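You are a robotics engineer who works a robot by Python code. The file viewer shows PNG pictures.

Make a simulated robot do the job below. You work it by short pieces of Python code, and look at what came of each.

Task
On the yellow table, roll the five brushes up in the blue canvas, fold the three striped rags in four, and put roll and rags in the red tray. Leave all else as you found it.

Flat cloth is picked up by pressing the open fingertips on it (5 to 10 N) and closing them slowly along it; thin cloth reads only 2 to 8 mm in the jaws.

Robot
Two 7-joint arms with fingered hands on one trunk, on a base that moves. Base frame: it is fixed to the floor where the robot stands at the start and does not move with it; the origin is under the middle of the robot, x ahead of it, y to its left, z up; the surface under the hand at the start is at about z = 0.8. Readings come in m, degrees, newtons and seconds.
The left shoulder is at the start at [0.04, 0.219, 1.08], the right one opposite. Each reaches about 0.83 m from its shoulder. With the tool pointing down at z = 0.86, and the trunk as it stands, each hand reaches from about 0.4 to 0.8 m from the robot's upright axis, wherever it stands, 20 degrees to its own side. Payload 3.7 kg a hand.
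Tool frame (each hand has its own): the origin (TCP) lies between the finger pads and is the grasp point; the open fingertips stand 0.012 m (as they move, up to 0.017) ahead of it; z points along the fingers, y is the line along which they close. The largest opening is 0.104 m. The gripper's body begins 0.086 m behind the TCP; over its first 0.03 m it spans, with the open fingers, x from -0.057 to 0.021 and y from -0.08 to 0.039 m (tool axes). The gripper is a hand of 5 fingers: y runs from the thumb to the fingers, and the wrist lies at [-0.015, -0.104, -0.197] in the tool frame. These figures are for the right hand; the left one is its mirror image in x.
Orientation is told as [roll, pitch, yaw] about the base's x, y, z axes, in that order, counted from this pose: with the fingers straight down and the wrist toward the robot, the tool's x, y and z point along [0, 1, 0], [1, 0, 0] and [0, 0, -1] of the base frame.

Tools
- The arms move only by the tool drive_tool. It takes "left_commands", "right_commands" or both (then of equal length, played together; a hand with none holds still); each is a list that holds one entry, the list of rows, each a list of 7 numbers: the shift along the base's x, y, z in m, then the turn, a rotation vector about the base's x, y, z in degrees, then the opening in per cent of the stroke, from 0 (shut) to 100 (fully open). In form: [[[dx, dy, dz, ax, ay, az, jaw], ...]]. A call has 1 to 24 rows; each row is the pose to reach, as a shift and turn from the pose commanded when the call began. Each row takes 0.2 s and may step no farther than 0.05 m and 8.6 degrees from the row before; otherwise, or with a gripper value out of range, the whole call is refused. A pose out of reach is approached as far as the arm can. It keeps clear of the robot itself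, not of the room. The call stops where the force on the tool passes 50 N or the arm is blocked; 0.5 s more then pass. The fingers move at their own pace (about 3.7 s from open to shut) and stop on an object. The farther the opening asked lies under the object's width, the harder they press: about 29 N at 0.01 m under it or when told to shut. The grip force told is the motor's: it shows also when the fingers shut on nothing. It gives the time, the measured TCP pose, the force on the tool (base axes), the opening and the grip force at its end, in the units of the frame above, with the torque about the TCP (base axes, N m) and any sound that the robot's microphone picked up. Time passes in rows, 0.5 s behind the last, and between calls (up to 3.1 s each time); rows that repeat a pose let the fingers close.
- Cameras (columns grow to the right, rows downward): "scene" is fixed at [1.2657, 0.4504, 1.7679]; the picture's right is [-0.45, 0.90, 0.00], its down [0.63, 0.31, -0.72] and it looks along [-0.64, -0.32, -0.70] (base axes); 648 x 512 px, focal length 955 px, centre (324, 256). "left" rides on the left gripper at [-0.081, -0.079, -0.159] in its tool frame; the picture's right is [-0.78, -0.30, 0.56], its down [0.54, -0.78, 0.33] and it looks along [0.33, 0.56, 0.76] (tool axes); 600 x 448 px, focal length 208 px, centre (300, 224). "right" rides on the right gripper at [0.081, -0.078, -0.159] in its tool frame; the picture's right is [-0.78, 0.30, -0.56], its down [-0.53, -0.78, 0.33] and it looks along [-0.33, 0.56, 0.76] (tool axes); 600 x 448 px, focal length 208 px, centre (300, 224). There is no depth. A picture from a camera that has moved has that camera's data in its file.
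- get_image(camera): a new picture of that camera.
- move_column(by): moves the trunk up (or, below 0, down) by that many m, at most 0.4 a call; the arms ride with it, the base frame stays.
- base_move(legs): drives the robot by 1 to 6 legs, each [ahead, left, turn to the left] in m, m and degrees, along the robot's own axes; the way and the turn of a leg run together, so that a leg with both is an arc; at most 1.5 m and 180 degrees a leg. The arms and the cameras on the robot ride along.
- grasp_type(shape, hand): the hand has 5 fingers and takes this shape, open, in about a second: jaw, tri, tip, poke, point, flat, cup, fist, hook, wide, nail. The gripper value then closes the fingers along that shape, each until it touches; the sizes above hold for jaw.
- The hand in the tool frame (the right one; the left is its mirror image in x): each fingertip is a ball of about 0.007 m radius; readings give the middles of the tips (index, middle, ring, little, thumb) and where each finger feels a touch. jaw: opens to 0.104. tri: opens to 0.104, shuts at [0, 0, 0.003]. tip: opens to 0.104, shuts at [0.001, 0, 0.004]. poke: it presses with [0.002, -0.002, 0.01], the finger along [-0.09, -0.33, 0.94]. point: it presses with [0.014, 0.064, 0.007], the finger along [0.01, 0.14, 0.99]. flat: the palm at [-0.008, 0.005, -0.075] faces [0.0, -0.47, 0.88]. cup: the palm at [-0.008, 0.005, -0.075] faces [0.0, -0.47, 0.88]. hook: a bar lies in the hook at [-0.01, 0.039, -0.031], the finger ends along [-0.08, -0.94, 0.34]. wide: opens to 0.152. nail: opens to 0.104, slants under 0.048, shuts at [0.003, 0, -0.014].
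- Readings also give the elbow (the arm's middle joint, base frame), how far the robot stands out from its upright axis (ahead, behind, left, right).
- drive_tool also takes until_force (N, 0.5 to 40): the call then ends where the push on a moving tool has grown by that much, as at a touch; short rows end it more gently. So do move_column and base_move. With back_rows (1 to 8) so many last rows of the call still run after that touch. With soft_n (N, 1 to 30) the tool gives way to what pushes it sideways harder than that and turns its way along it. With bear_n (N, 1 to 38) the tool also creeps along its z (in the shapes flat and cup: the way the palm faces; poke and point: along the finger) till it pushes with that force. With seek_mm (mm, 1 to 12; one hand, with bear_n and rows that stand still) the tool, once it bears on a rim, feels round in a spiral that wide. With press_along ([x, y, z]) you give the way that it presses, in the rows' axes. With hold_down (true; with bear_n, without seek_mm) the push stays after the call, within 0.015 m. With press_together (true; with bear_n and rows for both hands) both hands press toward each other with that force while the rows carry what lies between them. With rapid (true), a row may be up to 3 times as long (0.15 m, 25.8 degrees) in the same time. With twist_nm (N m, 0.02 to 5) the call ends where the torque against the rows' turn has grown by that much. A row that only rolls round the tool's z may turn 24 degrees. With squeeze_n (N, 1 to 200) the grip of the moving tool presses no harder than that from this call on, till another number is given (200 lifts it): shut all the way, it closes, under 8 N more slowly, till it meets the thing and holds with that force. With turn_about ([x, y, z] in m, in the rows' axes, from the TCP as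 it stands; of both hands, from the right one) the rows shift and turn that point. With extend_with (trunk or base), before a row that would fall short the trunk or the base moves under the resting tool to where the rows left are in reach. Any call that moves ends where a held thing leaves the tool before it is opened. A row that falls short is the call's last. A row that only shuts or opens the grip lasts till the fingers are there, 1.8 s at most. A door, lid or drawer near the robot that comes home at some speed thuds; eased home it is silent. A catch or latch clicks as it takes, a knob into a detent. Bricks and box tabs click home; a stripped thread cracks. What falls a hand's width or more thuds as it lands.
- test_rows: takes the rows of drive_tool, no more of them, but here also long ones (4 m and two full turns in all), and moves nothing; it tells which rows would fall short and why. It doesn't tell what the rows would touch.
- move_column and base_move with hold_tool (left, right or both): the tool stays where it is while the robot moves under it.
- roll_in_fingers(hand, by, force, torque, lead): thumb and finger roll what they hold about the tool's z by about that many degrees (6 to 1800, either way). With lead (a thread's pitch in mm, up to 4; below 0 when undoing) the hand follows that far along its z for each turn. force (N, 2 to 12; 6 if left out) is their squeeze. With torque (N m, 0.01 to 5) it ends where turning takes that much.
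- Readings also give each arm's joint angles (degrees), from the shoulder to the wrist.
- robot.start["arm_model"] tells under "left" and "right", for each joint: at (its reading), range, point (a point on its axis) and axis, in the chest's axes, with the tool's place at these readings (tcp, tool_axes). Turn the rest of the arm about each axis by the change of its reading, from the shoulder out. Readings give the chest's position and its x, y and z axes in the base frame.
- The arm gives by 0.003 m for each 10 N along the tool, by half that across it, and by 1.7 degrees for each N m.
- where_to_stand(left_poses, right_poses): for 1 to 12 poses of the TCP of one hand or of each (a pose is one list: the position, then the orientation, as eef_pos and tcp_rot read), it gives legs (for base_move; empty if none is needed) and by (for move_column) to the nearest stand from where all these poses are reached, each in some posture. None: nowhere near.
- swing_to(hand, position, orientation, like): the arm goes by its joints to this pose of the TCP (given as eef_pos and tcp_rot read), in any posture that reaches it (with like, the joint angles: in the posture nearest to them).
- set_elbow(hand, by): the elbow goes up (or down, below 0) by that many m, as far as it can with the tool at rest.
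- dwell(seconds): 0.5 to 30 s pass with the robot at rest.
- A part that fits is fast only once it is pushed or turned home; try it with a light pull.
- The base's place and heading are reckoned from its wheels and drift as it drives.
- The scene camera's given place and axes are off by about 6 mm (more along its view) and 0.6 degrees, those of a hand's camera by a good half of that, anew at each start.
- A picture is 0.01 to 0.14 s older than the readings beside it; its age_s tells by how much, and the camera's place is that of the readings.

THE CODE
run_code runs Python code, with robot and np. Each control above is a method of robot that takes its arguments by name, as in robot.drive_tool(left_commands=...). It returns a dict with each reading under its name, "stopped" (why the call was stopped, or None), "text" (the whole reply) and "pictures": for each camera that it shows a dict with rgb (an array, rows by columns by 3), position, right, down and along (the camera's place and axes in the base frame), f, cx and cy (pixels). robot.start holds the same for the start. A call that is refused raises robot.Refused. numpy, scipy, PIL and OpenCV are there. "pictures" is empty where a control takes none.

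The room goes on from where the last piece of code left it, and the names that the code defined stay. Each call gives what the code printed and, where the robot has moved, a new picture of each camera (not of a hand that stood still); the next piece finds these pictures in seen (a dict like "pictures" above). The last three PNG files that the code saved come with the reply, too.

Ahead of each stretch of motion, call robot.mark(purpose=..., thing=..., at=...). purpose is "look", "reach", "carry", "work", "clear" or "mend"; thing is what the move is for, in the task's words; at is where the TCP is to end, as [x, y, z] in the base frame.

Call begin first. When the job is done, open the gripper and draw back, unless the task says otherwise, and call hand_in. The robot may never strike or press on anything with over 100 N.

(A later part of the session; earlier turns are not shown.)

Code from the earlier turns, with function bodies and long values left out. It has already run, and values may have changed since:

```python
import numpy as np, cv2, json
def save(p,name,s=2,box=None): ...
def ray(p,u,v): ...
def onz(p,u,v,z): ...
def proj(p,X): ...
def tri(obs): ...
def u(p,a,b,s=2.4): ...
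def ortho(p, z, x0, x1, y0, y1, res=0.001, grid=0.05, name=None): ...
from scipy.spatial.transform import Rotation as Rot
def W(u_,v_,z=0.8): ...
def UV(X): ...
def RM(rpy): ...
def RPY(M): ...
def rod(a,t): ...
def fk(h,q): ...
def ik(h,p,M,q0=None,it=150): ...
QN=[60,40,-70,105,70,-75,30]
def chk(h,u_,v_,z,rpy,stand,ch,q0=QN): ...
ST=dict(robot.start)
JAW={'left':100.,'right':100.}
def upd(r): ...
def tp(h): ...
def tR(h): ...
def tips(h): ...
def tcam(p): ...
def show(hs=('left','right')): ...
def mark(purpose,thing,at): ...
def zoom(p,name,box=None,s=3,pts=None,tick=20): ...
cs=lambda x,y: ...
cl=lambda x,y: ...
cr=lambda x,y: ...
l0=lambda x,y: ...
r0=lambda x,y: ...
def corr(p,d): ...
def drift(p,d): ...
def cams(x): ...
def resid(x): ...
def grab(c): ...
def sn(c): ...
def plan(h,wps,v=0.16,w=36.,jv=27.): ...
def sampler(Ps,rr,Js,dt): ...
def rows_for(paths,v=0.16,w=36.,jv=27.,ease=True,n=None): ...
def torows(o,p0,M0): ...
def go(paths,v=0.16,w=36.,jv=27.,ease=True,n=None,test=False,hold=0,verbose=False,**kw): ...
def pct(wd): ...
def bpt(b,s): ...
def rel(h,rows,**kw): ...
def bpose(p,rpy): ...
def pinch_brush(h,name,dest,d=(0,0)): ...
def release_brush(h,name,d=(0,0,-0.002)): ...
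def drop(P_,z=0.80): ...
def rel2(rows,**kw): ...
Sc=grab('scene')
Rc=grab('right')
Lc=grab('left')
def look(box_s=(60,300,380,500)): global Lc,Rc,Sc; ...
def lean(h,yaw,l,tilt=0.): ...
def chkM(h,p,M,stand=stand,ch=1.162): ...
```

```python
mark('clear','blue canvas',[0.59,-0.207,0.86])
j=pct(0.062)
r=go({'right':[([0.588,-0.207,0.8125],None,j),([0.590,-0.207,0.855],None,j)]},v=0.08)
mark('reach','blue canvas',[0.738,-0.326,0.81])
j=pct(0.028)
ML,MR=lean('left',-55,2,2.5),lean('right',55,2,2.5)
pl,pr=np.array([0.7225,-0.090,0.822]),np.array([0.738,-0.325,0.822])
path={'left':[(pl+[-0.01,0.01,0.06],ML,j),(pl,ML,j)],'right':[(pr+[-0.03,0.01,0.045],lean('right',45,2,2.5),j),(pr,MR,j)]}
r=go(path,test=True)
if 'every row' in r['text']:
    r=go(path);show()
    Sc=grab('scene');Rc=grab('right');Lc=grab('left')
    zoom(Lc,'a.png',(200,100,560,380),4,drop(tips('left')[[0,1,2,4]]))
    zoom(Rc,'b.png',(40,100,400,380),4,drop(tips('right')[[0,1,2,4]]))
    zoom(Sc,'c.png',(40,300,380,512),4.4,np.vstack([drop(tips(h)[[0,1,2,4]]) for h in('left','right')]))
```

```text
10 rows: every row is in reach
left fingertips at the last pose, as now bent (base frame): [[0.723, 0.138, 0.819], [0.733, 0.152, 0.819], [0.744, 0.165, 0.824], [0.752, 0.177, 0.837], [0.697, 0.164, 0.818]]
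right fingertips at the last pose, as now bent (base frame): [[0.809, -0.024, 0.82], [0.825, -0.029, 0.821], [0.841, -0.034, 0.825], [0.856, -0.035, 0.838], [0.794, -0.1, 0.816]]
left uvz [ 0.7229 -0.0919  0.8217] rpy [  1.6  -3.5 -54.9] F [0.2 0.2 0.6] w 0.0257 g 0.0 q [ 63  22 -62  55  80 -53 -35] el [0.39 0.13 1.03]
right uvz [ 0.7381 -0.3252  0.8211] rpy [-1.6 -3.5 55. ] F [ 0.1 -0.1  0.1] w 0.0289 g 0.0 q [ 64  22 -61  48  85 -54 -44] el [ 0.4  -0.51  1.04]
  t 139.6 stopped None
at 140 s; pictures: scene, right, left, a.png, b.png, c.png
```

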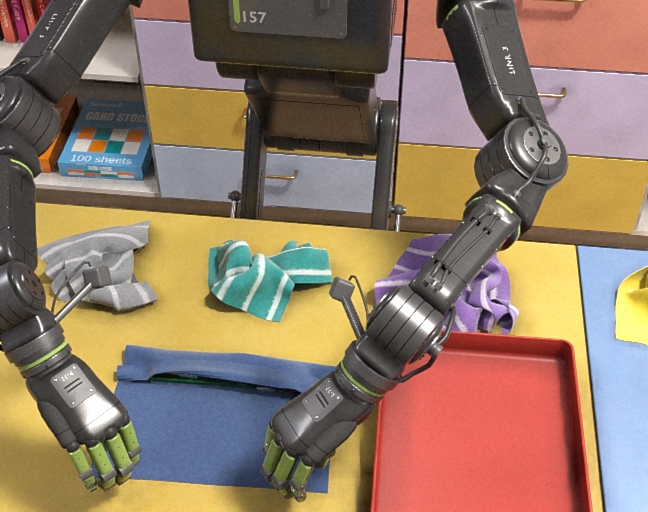

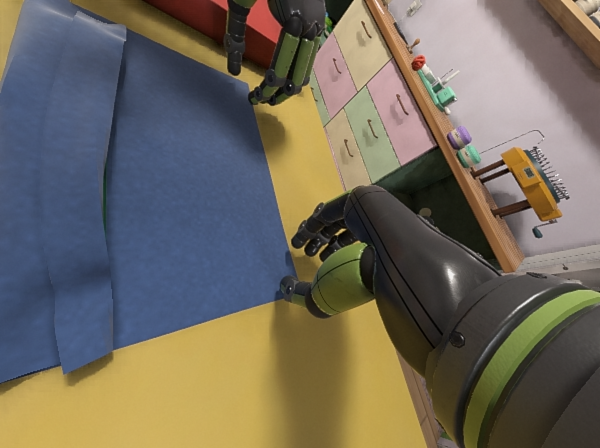

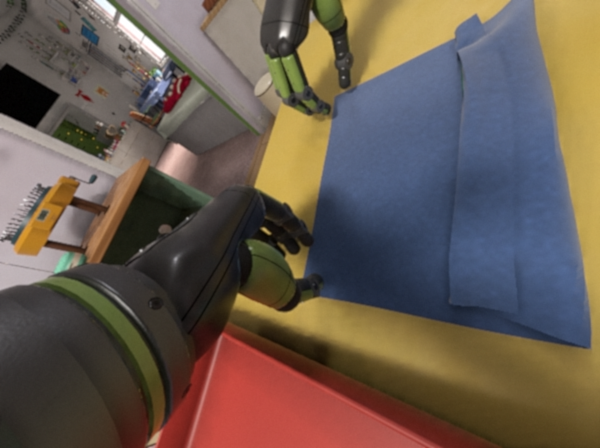

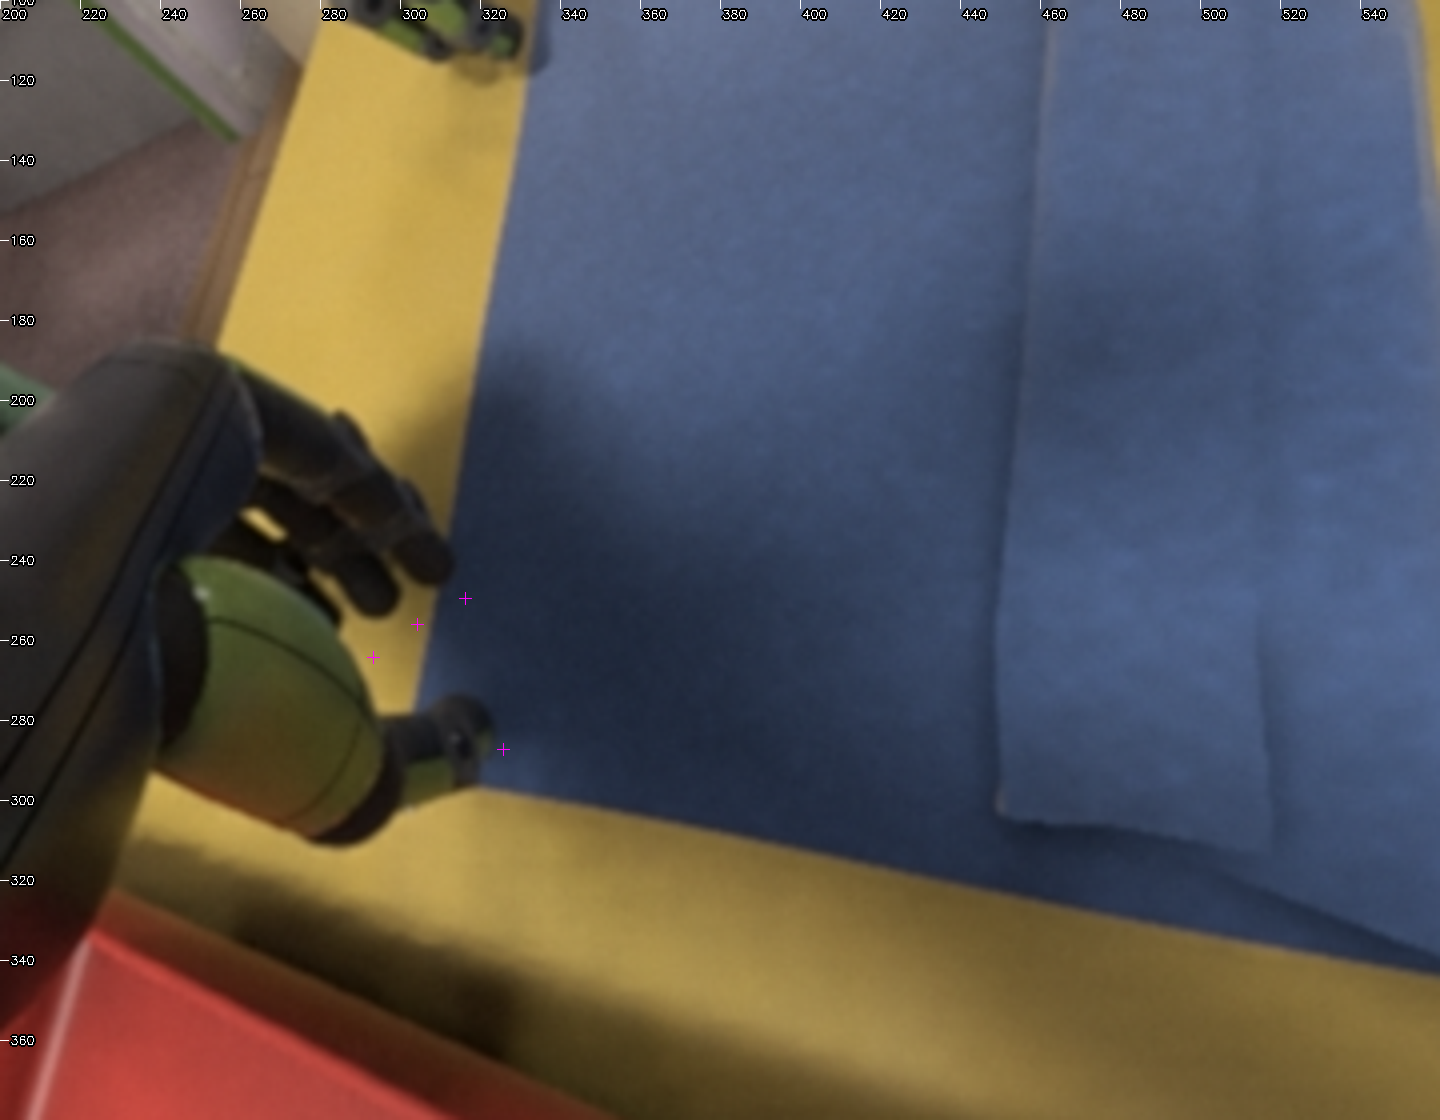

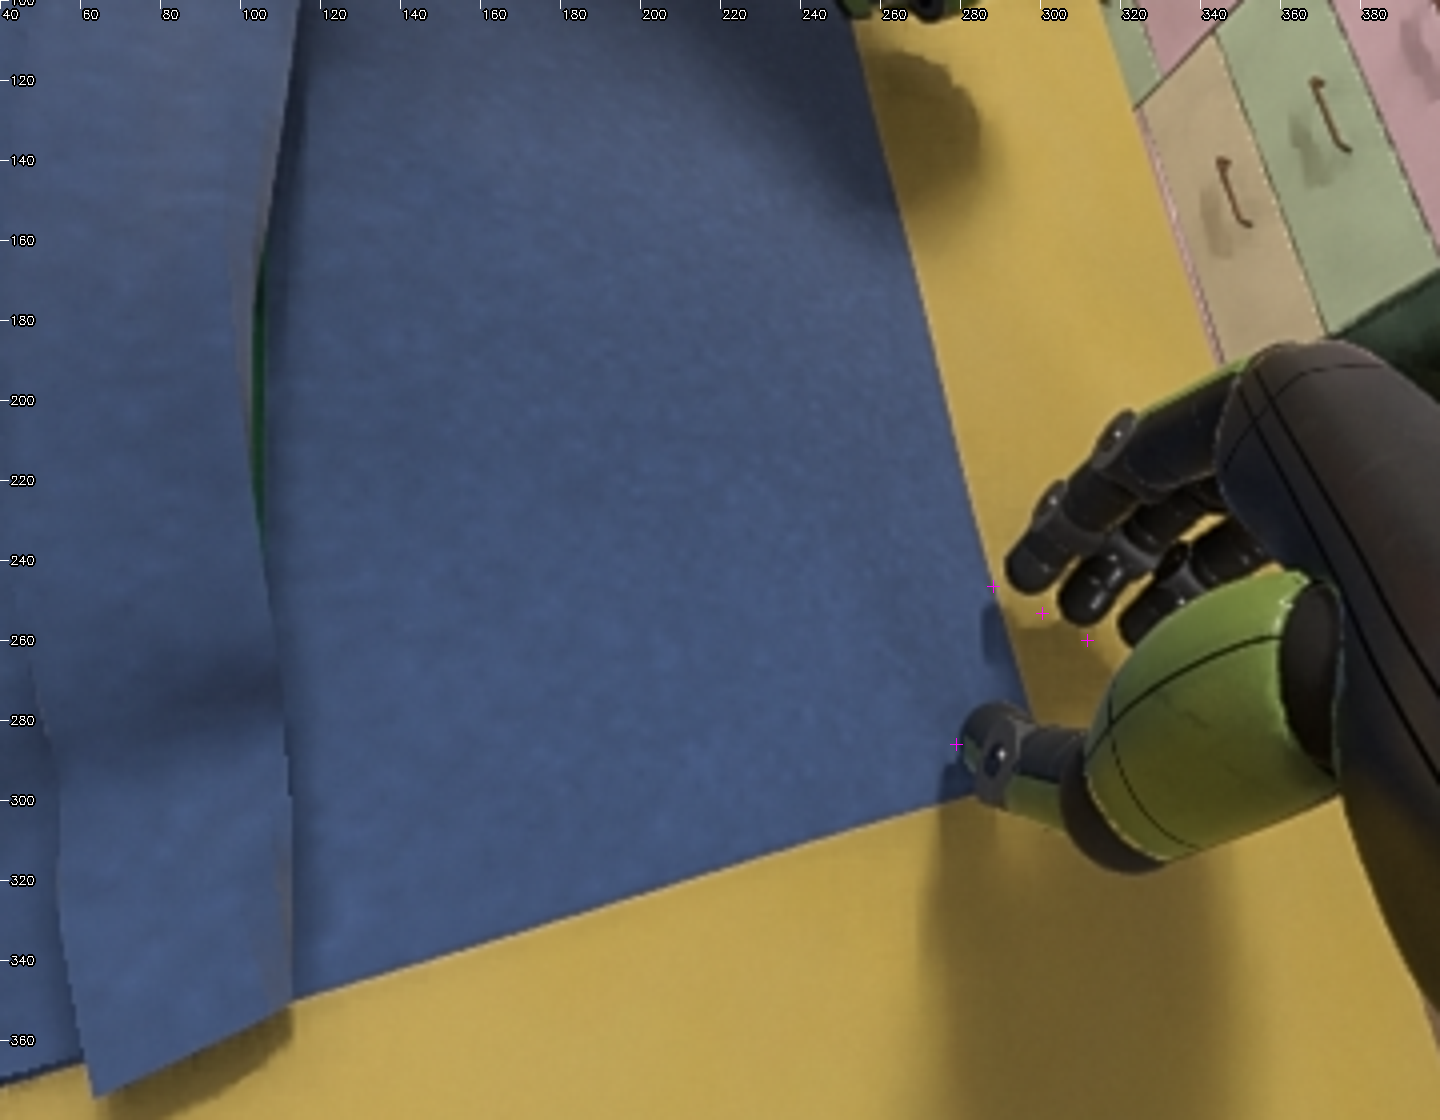

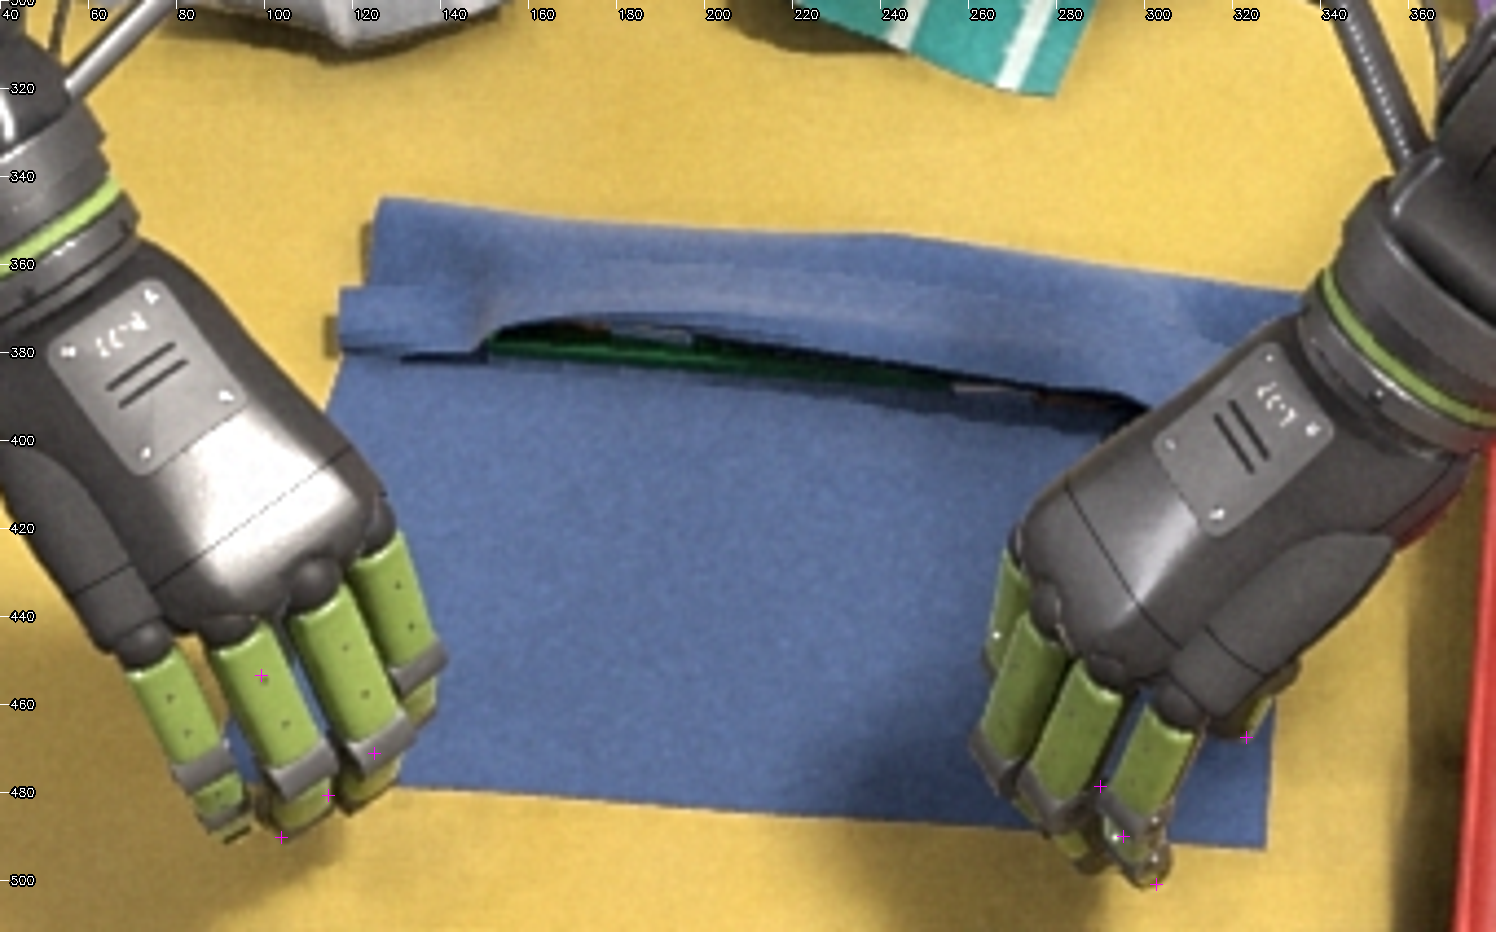

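```python
ML,MR=lean('left',-55,1,1.6),lean('right',55,1,1.4)
r=go({'left':[([0.7195,-0.091,0.8115],ML,None)],'right':[([0.729,-0.327,0.8112],MR,None)]},v=0.05);show()
def pinch_cloth(shifts,n=10,bear=7,sq=14,pre=3):
    rows={}
    for h,s in shifts.items():
        j=JAW[h];s=np.array(s,float)
        rows[h]=[(0,0,0,j)]*pre+[(s[0]*k/n,s[1]*k/n,0,j*(1-k/n)) for k in range(1,n+1)]+[(s[0],s[1],0,0)]
    r=rel2(rows,bear_n=bear,squeeze_n=sq);show(list(shifts))
    for h in shifts: print(h,np.array(ST[h+'_fingertips'])[[0,1,4]].tolist())
    return r
mark('work','blue canvas',[0.722,-0.316,0.809])
r=pinch_cloth({'left':(-0.006,-0.011),'right':(-0.006,0.011)})
def look2(bs=(40,290,380,512),bl=(200,20,600,400),br=(0,20,400,400)):
    global Sc,Rc,Lc
    Sc=grab('scene');Rc=grab('right');Lc=grab('left')
    zoom(Lc,'a.png',bl,1200/(bl[2]-bl[0]));zoom(Rc,'b.png',br,1200/(br[2]-br[0]));zoom(Sc,'c.png',bs,1400/(bs[2]-bs[0]))
look2()
```

```text
left uvz [ 0.719  -0.0899  0.8121] rpy [  1.1  -2.6 -55.1] F [0.3 0.2 0.2] w 0.0257 g 0.1 q [ 62  21 -62  54  80 -53 -36] el [0.39 0.13 1.03]
right uvz [ 0.7297 -0.327   0.8122] rpy [-0.8 -2.1 54.9] F [-0.   0.2  0.2] w 0.0281 g 0.1 q [ 63  22 -61  49  85 -55 -42] el [ 0.39 -0.51  1.04]
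  t 141.2 stopped None
left uvz [ 0.7138 -0.1017  0.8102] rpy [  1.2  -2.8 -55.2] F [0.2 0.  9.5] w 0.0 g 5.7 q [ 62  21 -62  55  79 -52 -34] el [0.39 0.12 1.03]
right uvz [ 0.7246 -0.3141  0.8094] rpy [-1.  -2.6 54.9] F [ 1.1  0.6 10.5] w 0.0 g 2.4 q [ 63  22 -61  50  83 -53 -41] el [ 0.39 -0.51  1.03]
  t 144.5 stopped None
left [[-0.0061, 0.0063, 0.005], [0.0112, 0.0041, 0.0053], [0.0011, -0.0024, 0.0041]]
right [[0.0057, 0.0065, 0.0053], [-0.011, 0.0038, 0.0054], [-0.0011, -0.0016, 0.003]]
at 145 s; pictures: scene, right, left, a.png, b.png, c.png
```

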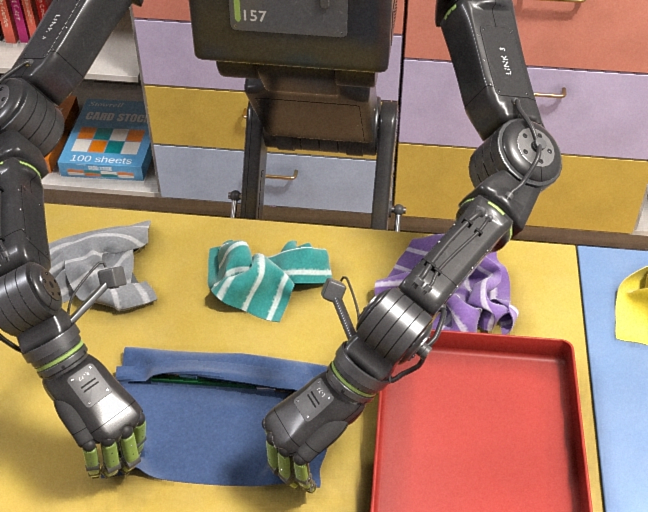

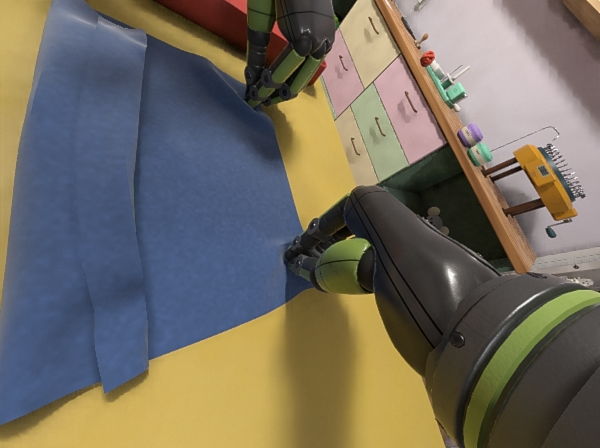

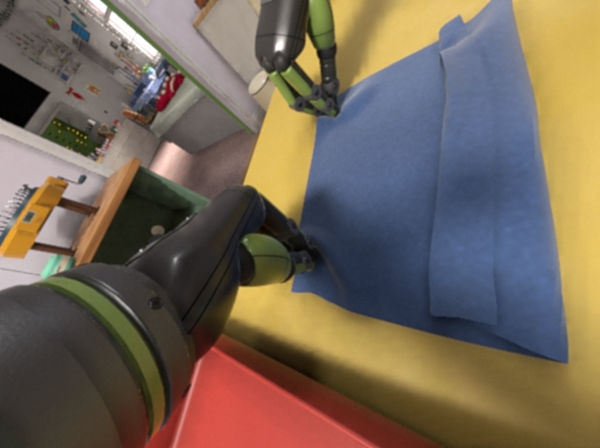

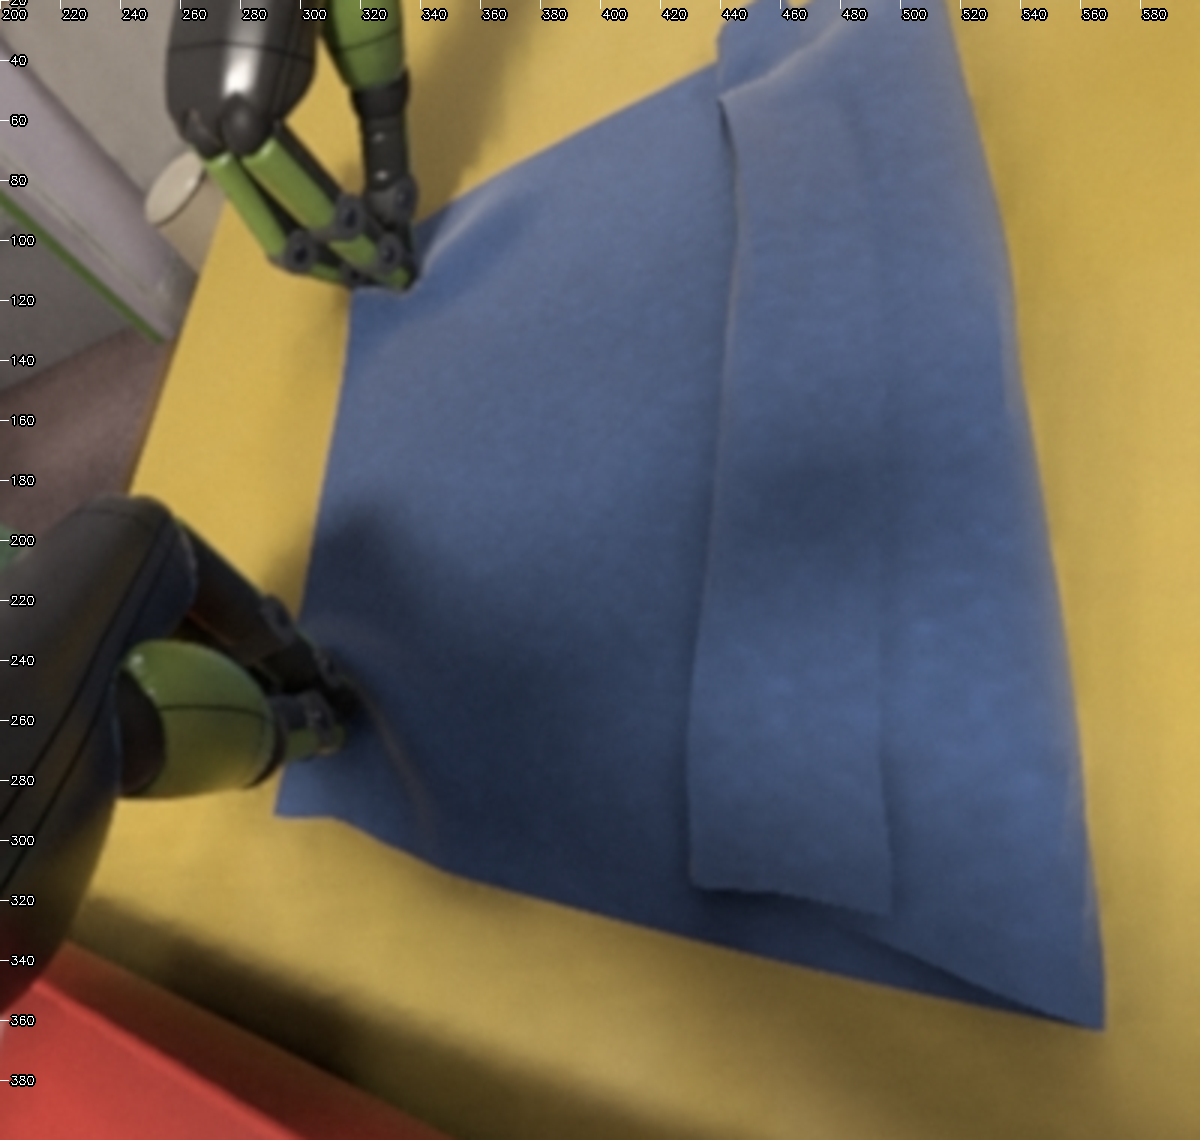

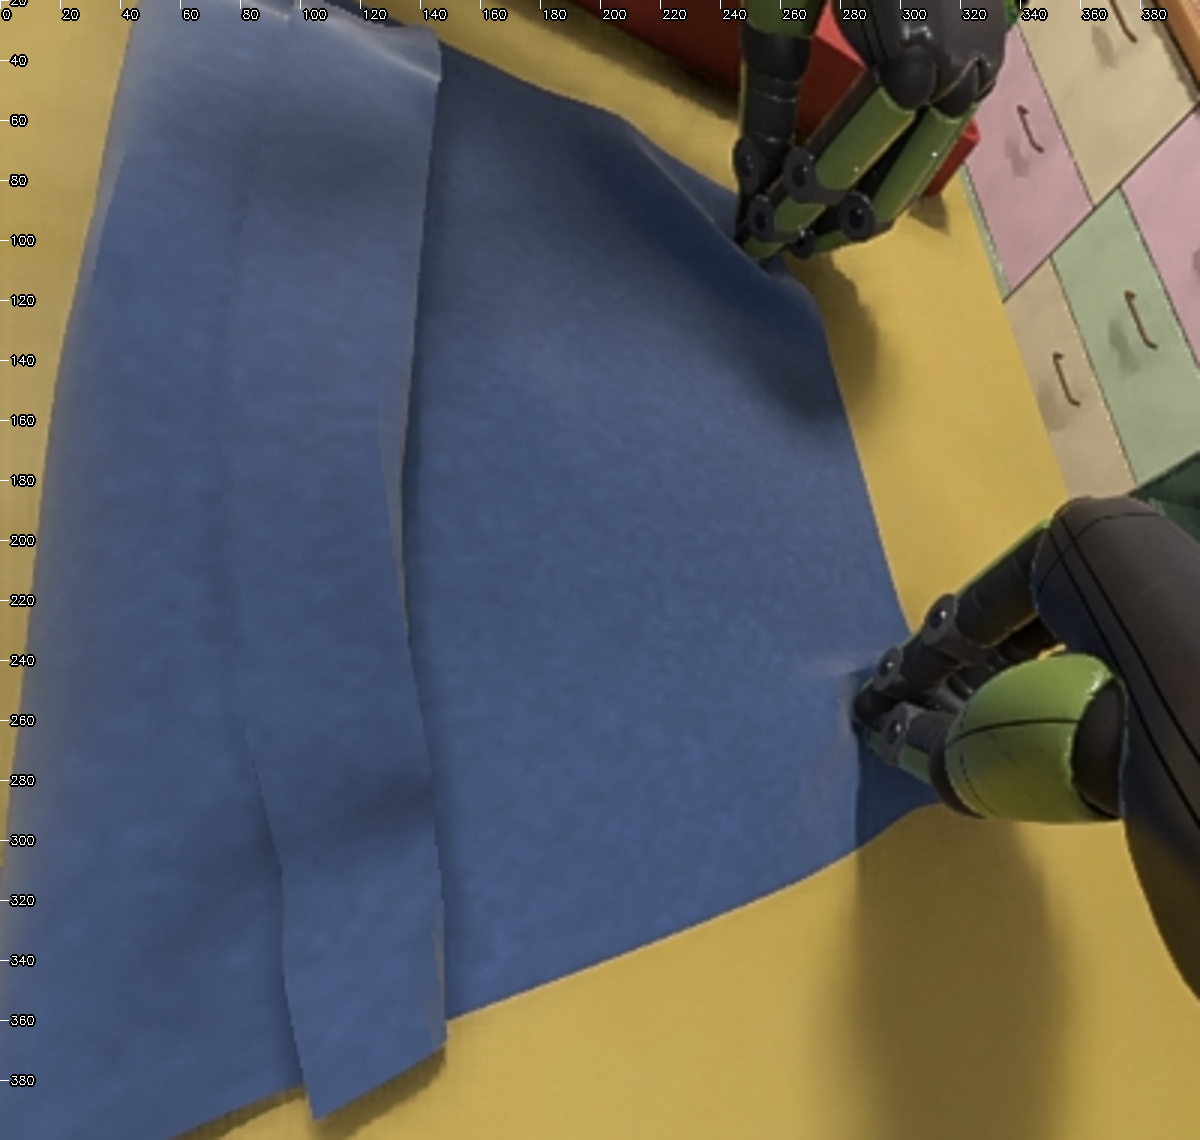

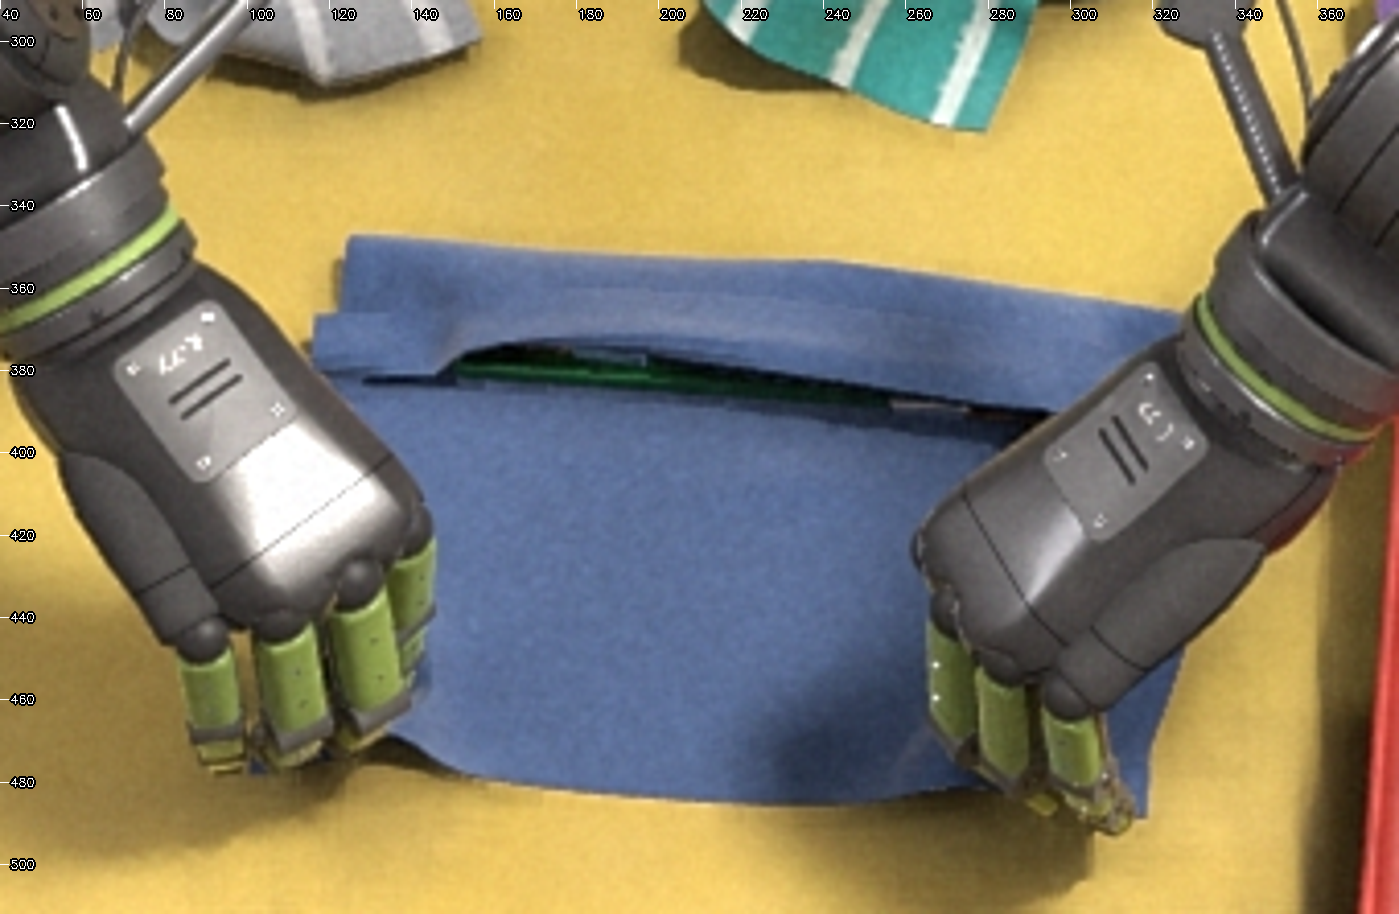

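```python
r=upd(robot.dwell(seconds=0.5));show()
mark('work','blue canvas',[0.715,-0.315,0.835])
r=go({'left':[(tp('left')+[-0.004,0,0.022],None,0)],'right':[(tp('right')+[-0.004,0,0.022],None,0)]},v=0.04);show()
for h in('left','right'): print(h,np.array(ST[h+'_fingertips'])[[0,1,4]].tolist())
look2(bl=(220,60,460,340),br=(160,60,400,340))
```

```text
left uvz [ 0.7136 -0.1014  0.8097] rpy [  1.2  -2.7 -55.3] F [-0.7  1.3  9.7] w 0.0 g 13.9 q [ 62  20 -62  55  79 -52 -34] el [0.39 0.12 1.03]
right uvz [ 0.7243 -0.3137  0.8089] rpy [-0.8 -2.6 54.9] F [0.5 0.2 8.9] w 0.0 g 14.1 q [ 62  22 -61  50  84 -53 -41] el [ 0.39 -0.51  1.03]
  t 145.7 stopped None
left uvz [ 0.7096 -0.1016  0.8259] rpy [  1.   -2.4 -55.2] F [0.3 0.1 0.3] w 0.0 g 2.5 q [ 62  22 -62  60  78 -54 -31] el [0.39 0.13 1.03]
right uvz [ 0.7198 -0.3161  0.8244] rpy [-0.8 -2.  54.9] F [ 0.  -0.2  0. ] w 0.0 g 2.5 q [ 63  24 -62  55  82 -55 -36] el [ 0.39 -0.52  1.04]
  t 147.0 stopped None
left [[-0.0059, 0.007, 0.0051], [0.0111, 0.0019, 0.0038], [0.0005, -0.0018, 0.0028]]
right [[0.0074, 0.0062, 0.005], [-0.011, 0.0029, 0.0037], [-0.001, -0.003, 0.002]]
at 147 s; pictures: scene, right, left, a.png, b.png, c.png
```

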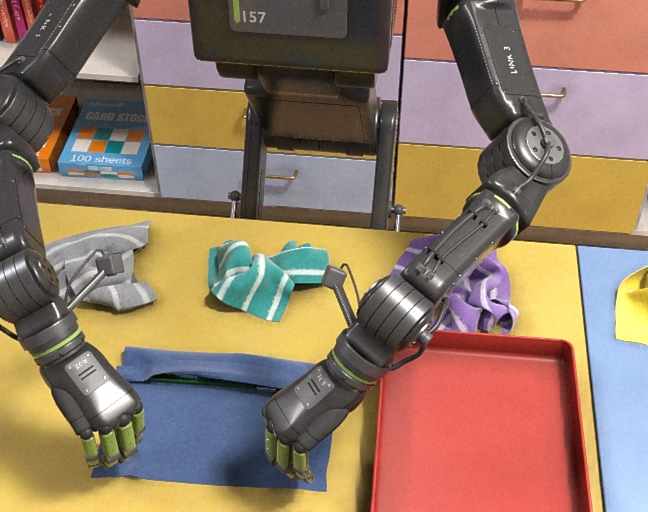

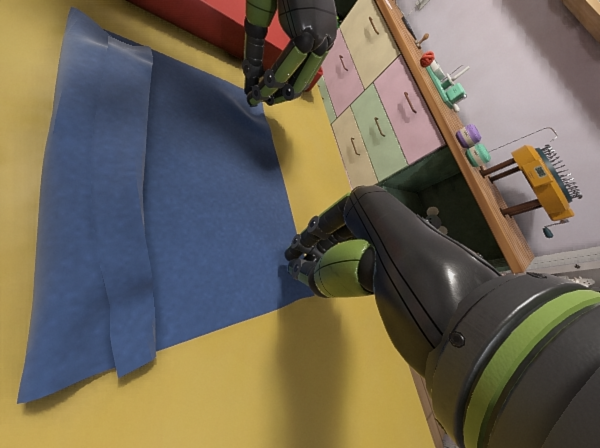

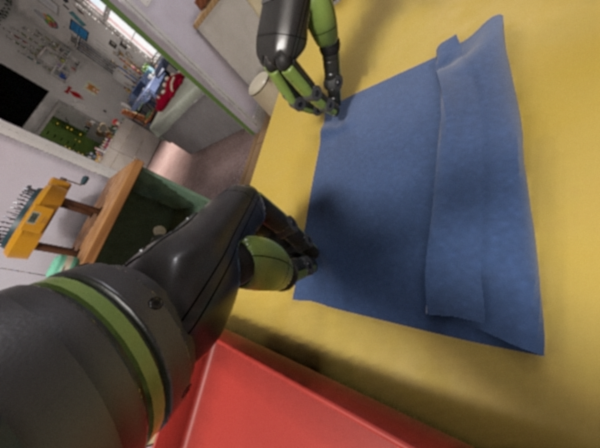

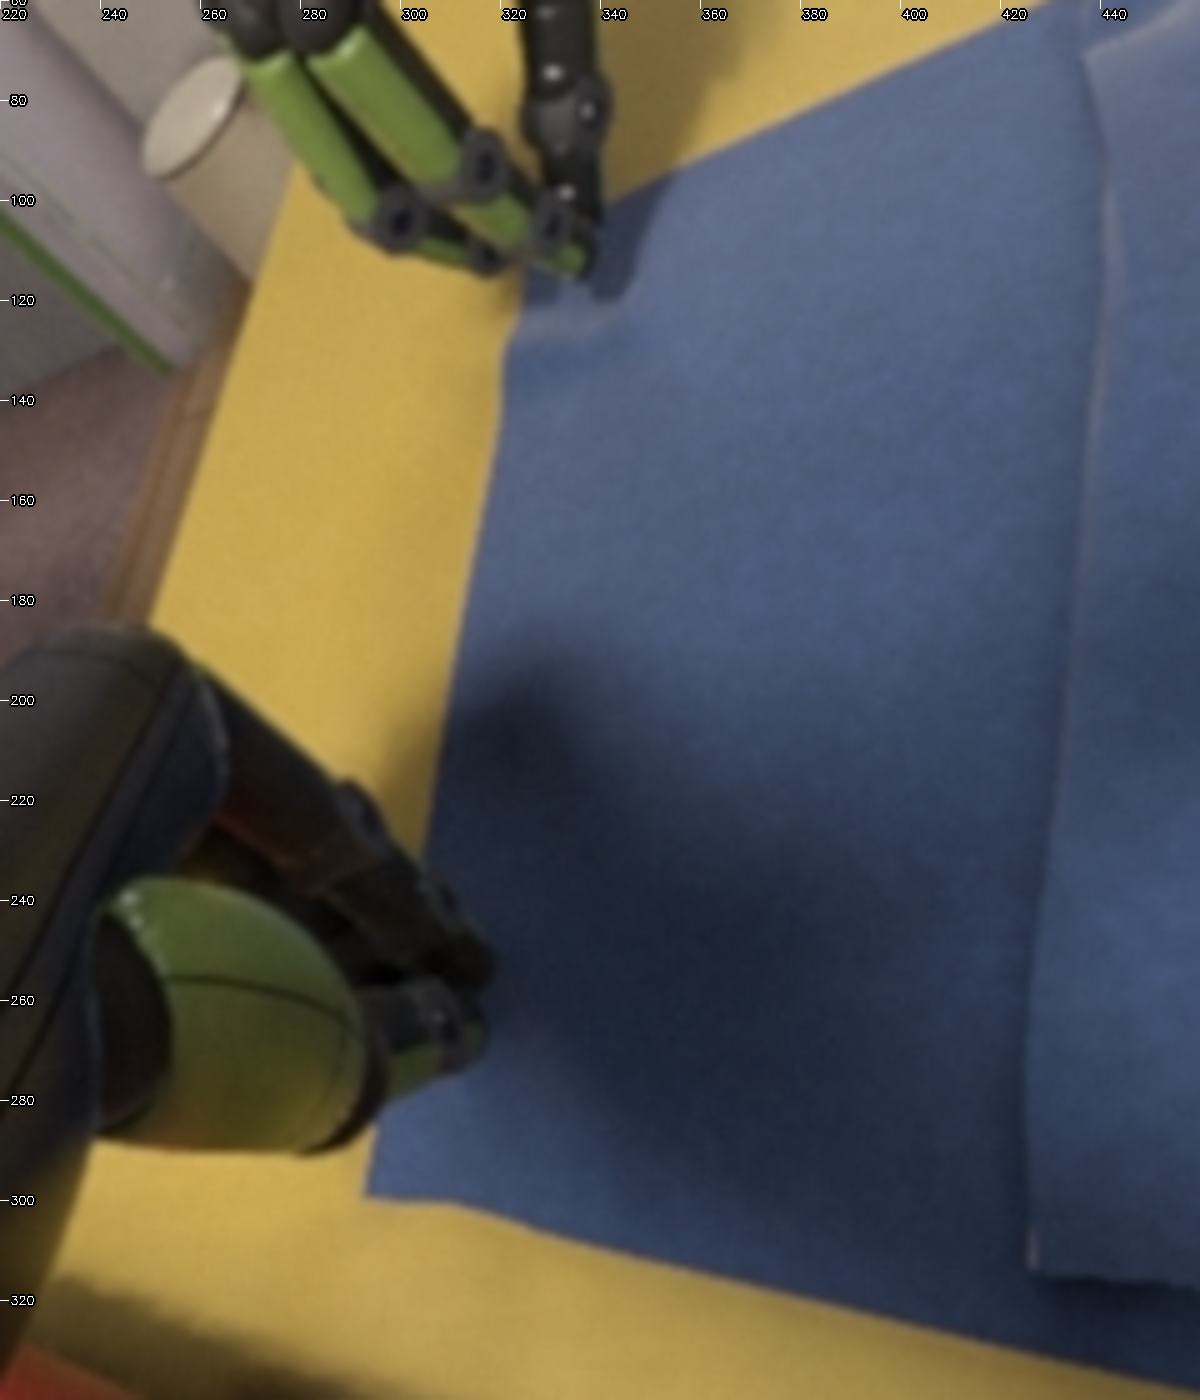

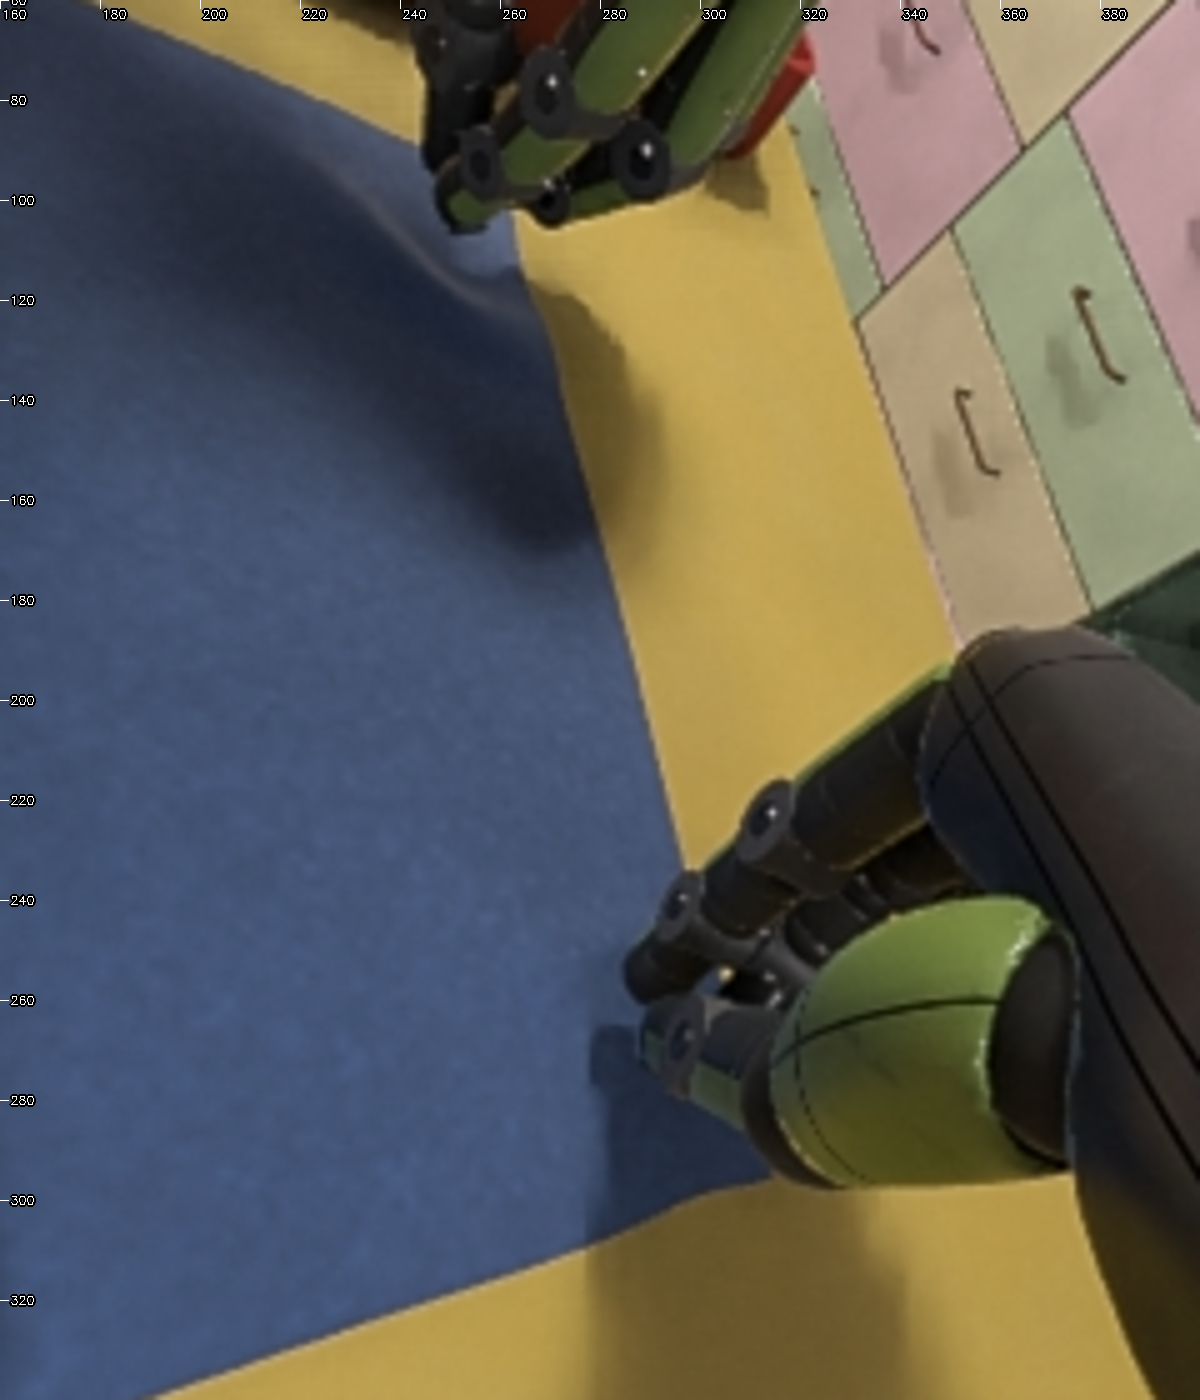

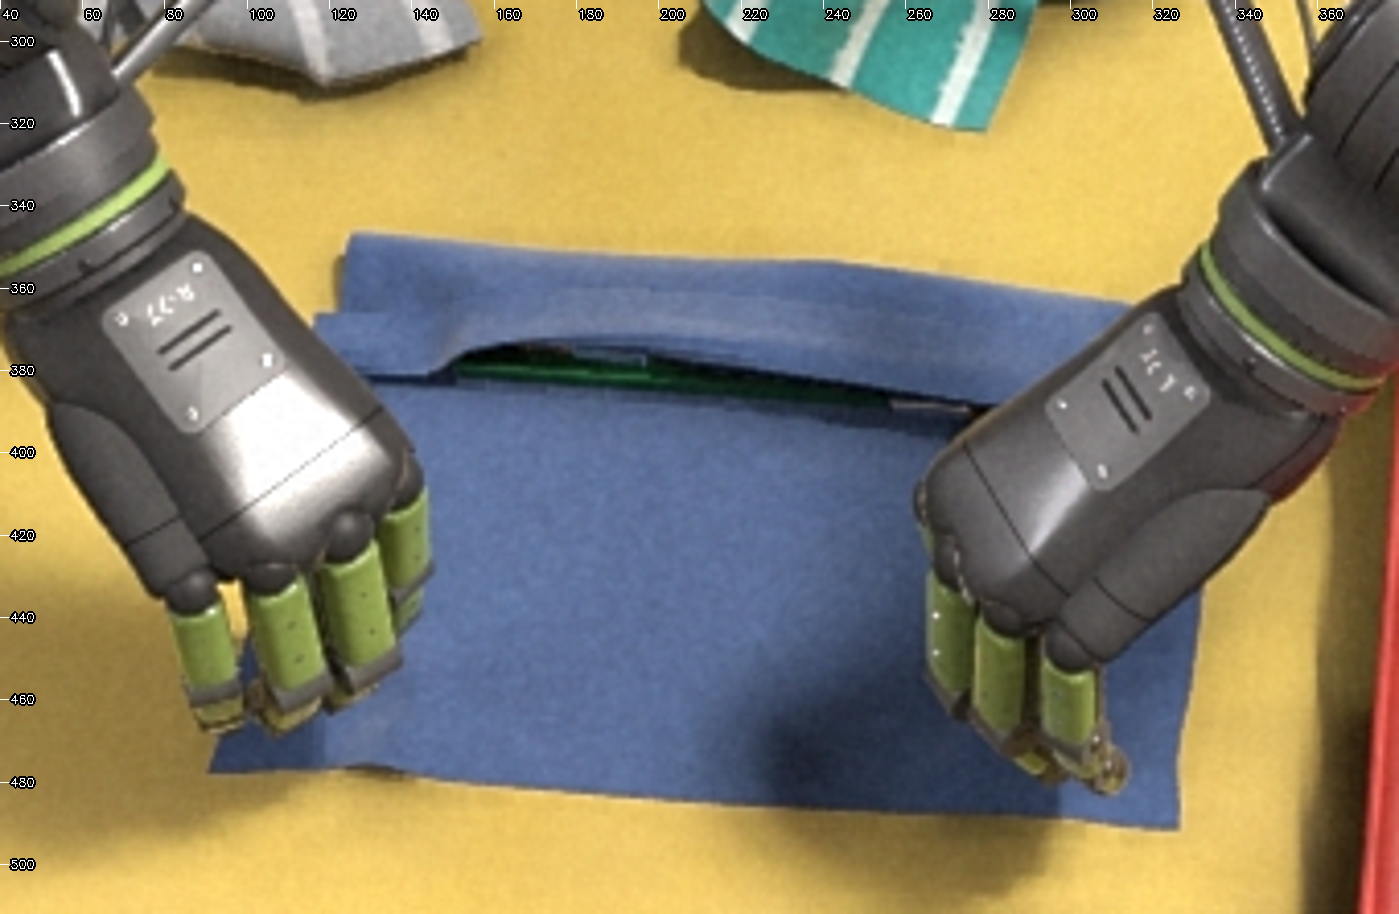

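```python
print(onz(Lc,292.5,299.5,0.799).round(4),onz(Lc,330,305,0.799).round(4),onz(Lc,305,220,0.799).round(4))
print(onz(Rc,278,309,0.799).round(4),onz(Rc,314,295.5,0.799).round(4),onz(Rc,296,232,0.799).round(4))
mark('mend','blue canvas',[0.728,-0.322,0.82])
r=upd(robot.base_move(legs=[[0.055,0,0]],hold_tool='both'));show();print(ST['robot x, y, heading'],UV(ST['robot x, y, heading']))
j=pct(0.030)
ML,MR=lean('left',-89,0,1.5),lean('right',91,0,1.5)
path={'left':[([0.726,-0.099,0.822],ML,j)],'right':[([0.733,-0.320,0.822],MR,j)]}
r=go(path,test=True)
if 'every row' in r['text']:
    r=go(path);show()
    Sc=grab('scene');Rc=grab('right');Lc=grab('left')
    zoom(Lc,'a.png',(220,160,420,360),5,drop(tips('left')[[0,1,2,4]]))
    zoom(Rc,'b.png',(180,160,380,360),5,drop(tips('right')[[0,1,2,4]]))
    for h in('left','right'): print(tips(h).round(4))
```

```text
[ 0.7383 -0.0646  0.799 ] [ 0.6926 -0.069   0.799 ] [ 0.7455 -0.1578  0.799 ]
[ 0.7035 -0.3535  0.799 ] [ 0.749  -0.3506  0.799 ] [ 0.743  -0.2794  0.799 ]
left uvz [ 0.7104 -0.1009  0.8253] rpy [  1.   -2.4 -55.2] F [0.4 0.2 0.2] w 0.0 g 2.9 q [ 58  31 -64  79  72 -54 -18] el [0.42 0.18 1.02]
right uvz [ 0.7209 -0.3154  0.8245] rpy [-1.  -1.9 54.8] F [0.2 0.3 0. ] w 0.0 g 3.6 q [ 58  34 -63  76  76 -54 -23] el [ 0.41 -0.57  1.02]
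  t 148.8 stopped None
[0.1962, -0.1363, 19.2] [ 0.14012463 -0.19348699]
7 rows: every row is in reach
left fingertips at the last pose, as now bent (base frame): [[0.713, 0.139, 0.817], [0.73, 0.149, 0.818], [0.745, 0.153, 0.822], [0.759, 0.157, 0.834], [0.717, 0.151, 0.819]]
right fingertips at the last pose, as now bent (base frame): [[0.789, -0.058, 0.817], [0.807, -0.053, 0.818], [0.822, -0.048, 0.821], [0.836, -0.04, 0.834], [0.8, -0.063, 0.82]]
left uvz [ 0.7268 -0.0992  0.8213] rpy [  0.1  -1.7 -88.9] F [0.2 0.3 0.3] w 0.0305 g 0.1 q [ 65  18 -60  46  94 -74 -73] el [0.46 0.11 1.04]
right uvz [ 0.7326 -0.3202  0.8223] rpy [-0.1 -1.4 90.9] F [0.  0.1 0. ] w 0.0286 g 0.1 q [ 66  19 -59  40  96 -78 -80] el [ 0.46 -0.5   1.05]
  t 152.0 stopped None
[[ 0.721  -0.1213  0.8176]
 [ 0.7378 -0.1209  0.818 ]
 [ 0.7552 -0.1211  0.8224]
 [ 0.7704 -0.1216  0.8339]
 [ 0.727  -0.0755  0.8172]]
[[ 0.7256 -0.2979  0.8185]
 [ 0.7435 -0.2982  0.8188]
 [ 0.7603 -0.2978  0.8229]
 [ 0.7757 -0.2958  0.8346]
 [ 0.7331 -0.343   0.8191]]
at 152 s; pictures: scene, right, left, a.png, b.png
```

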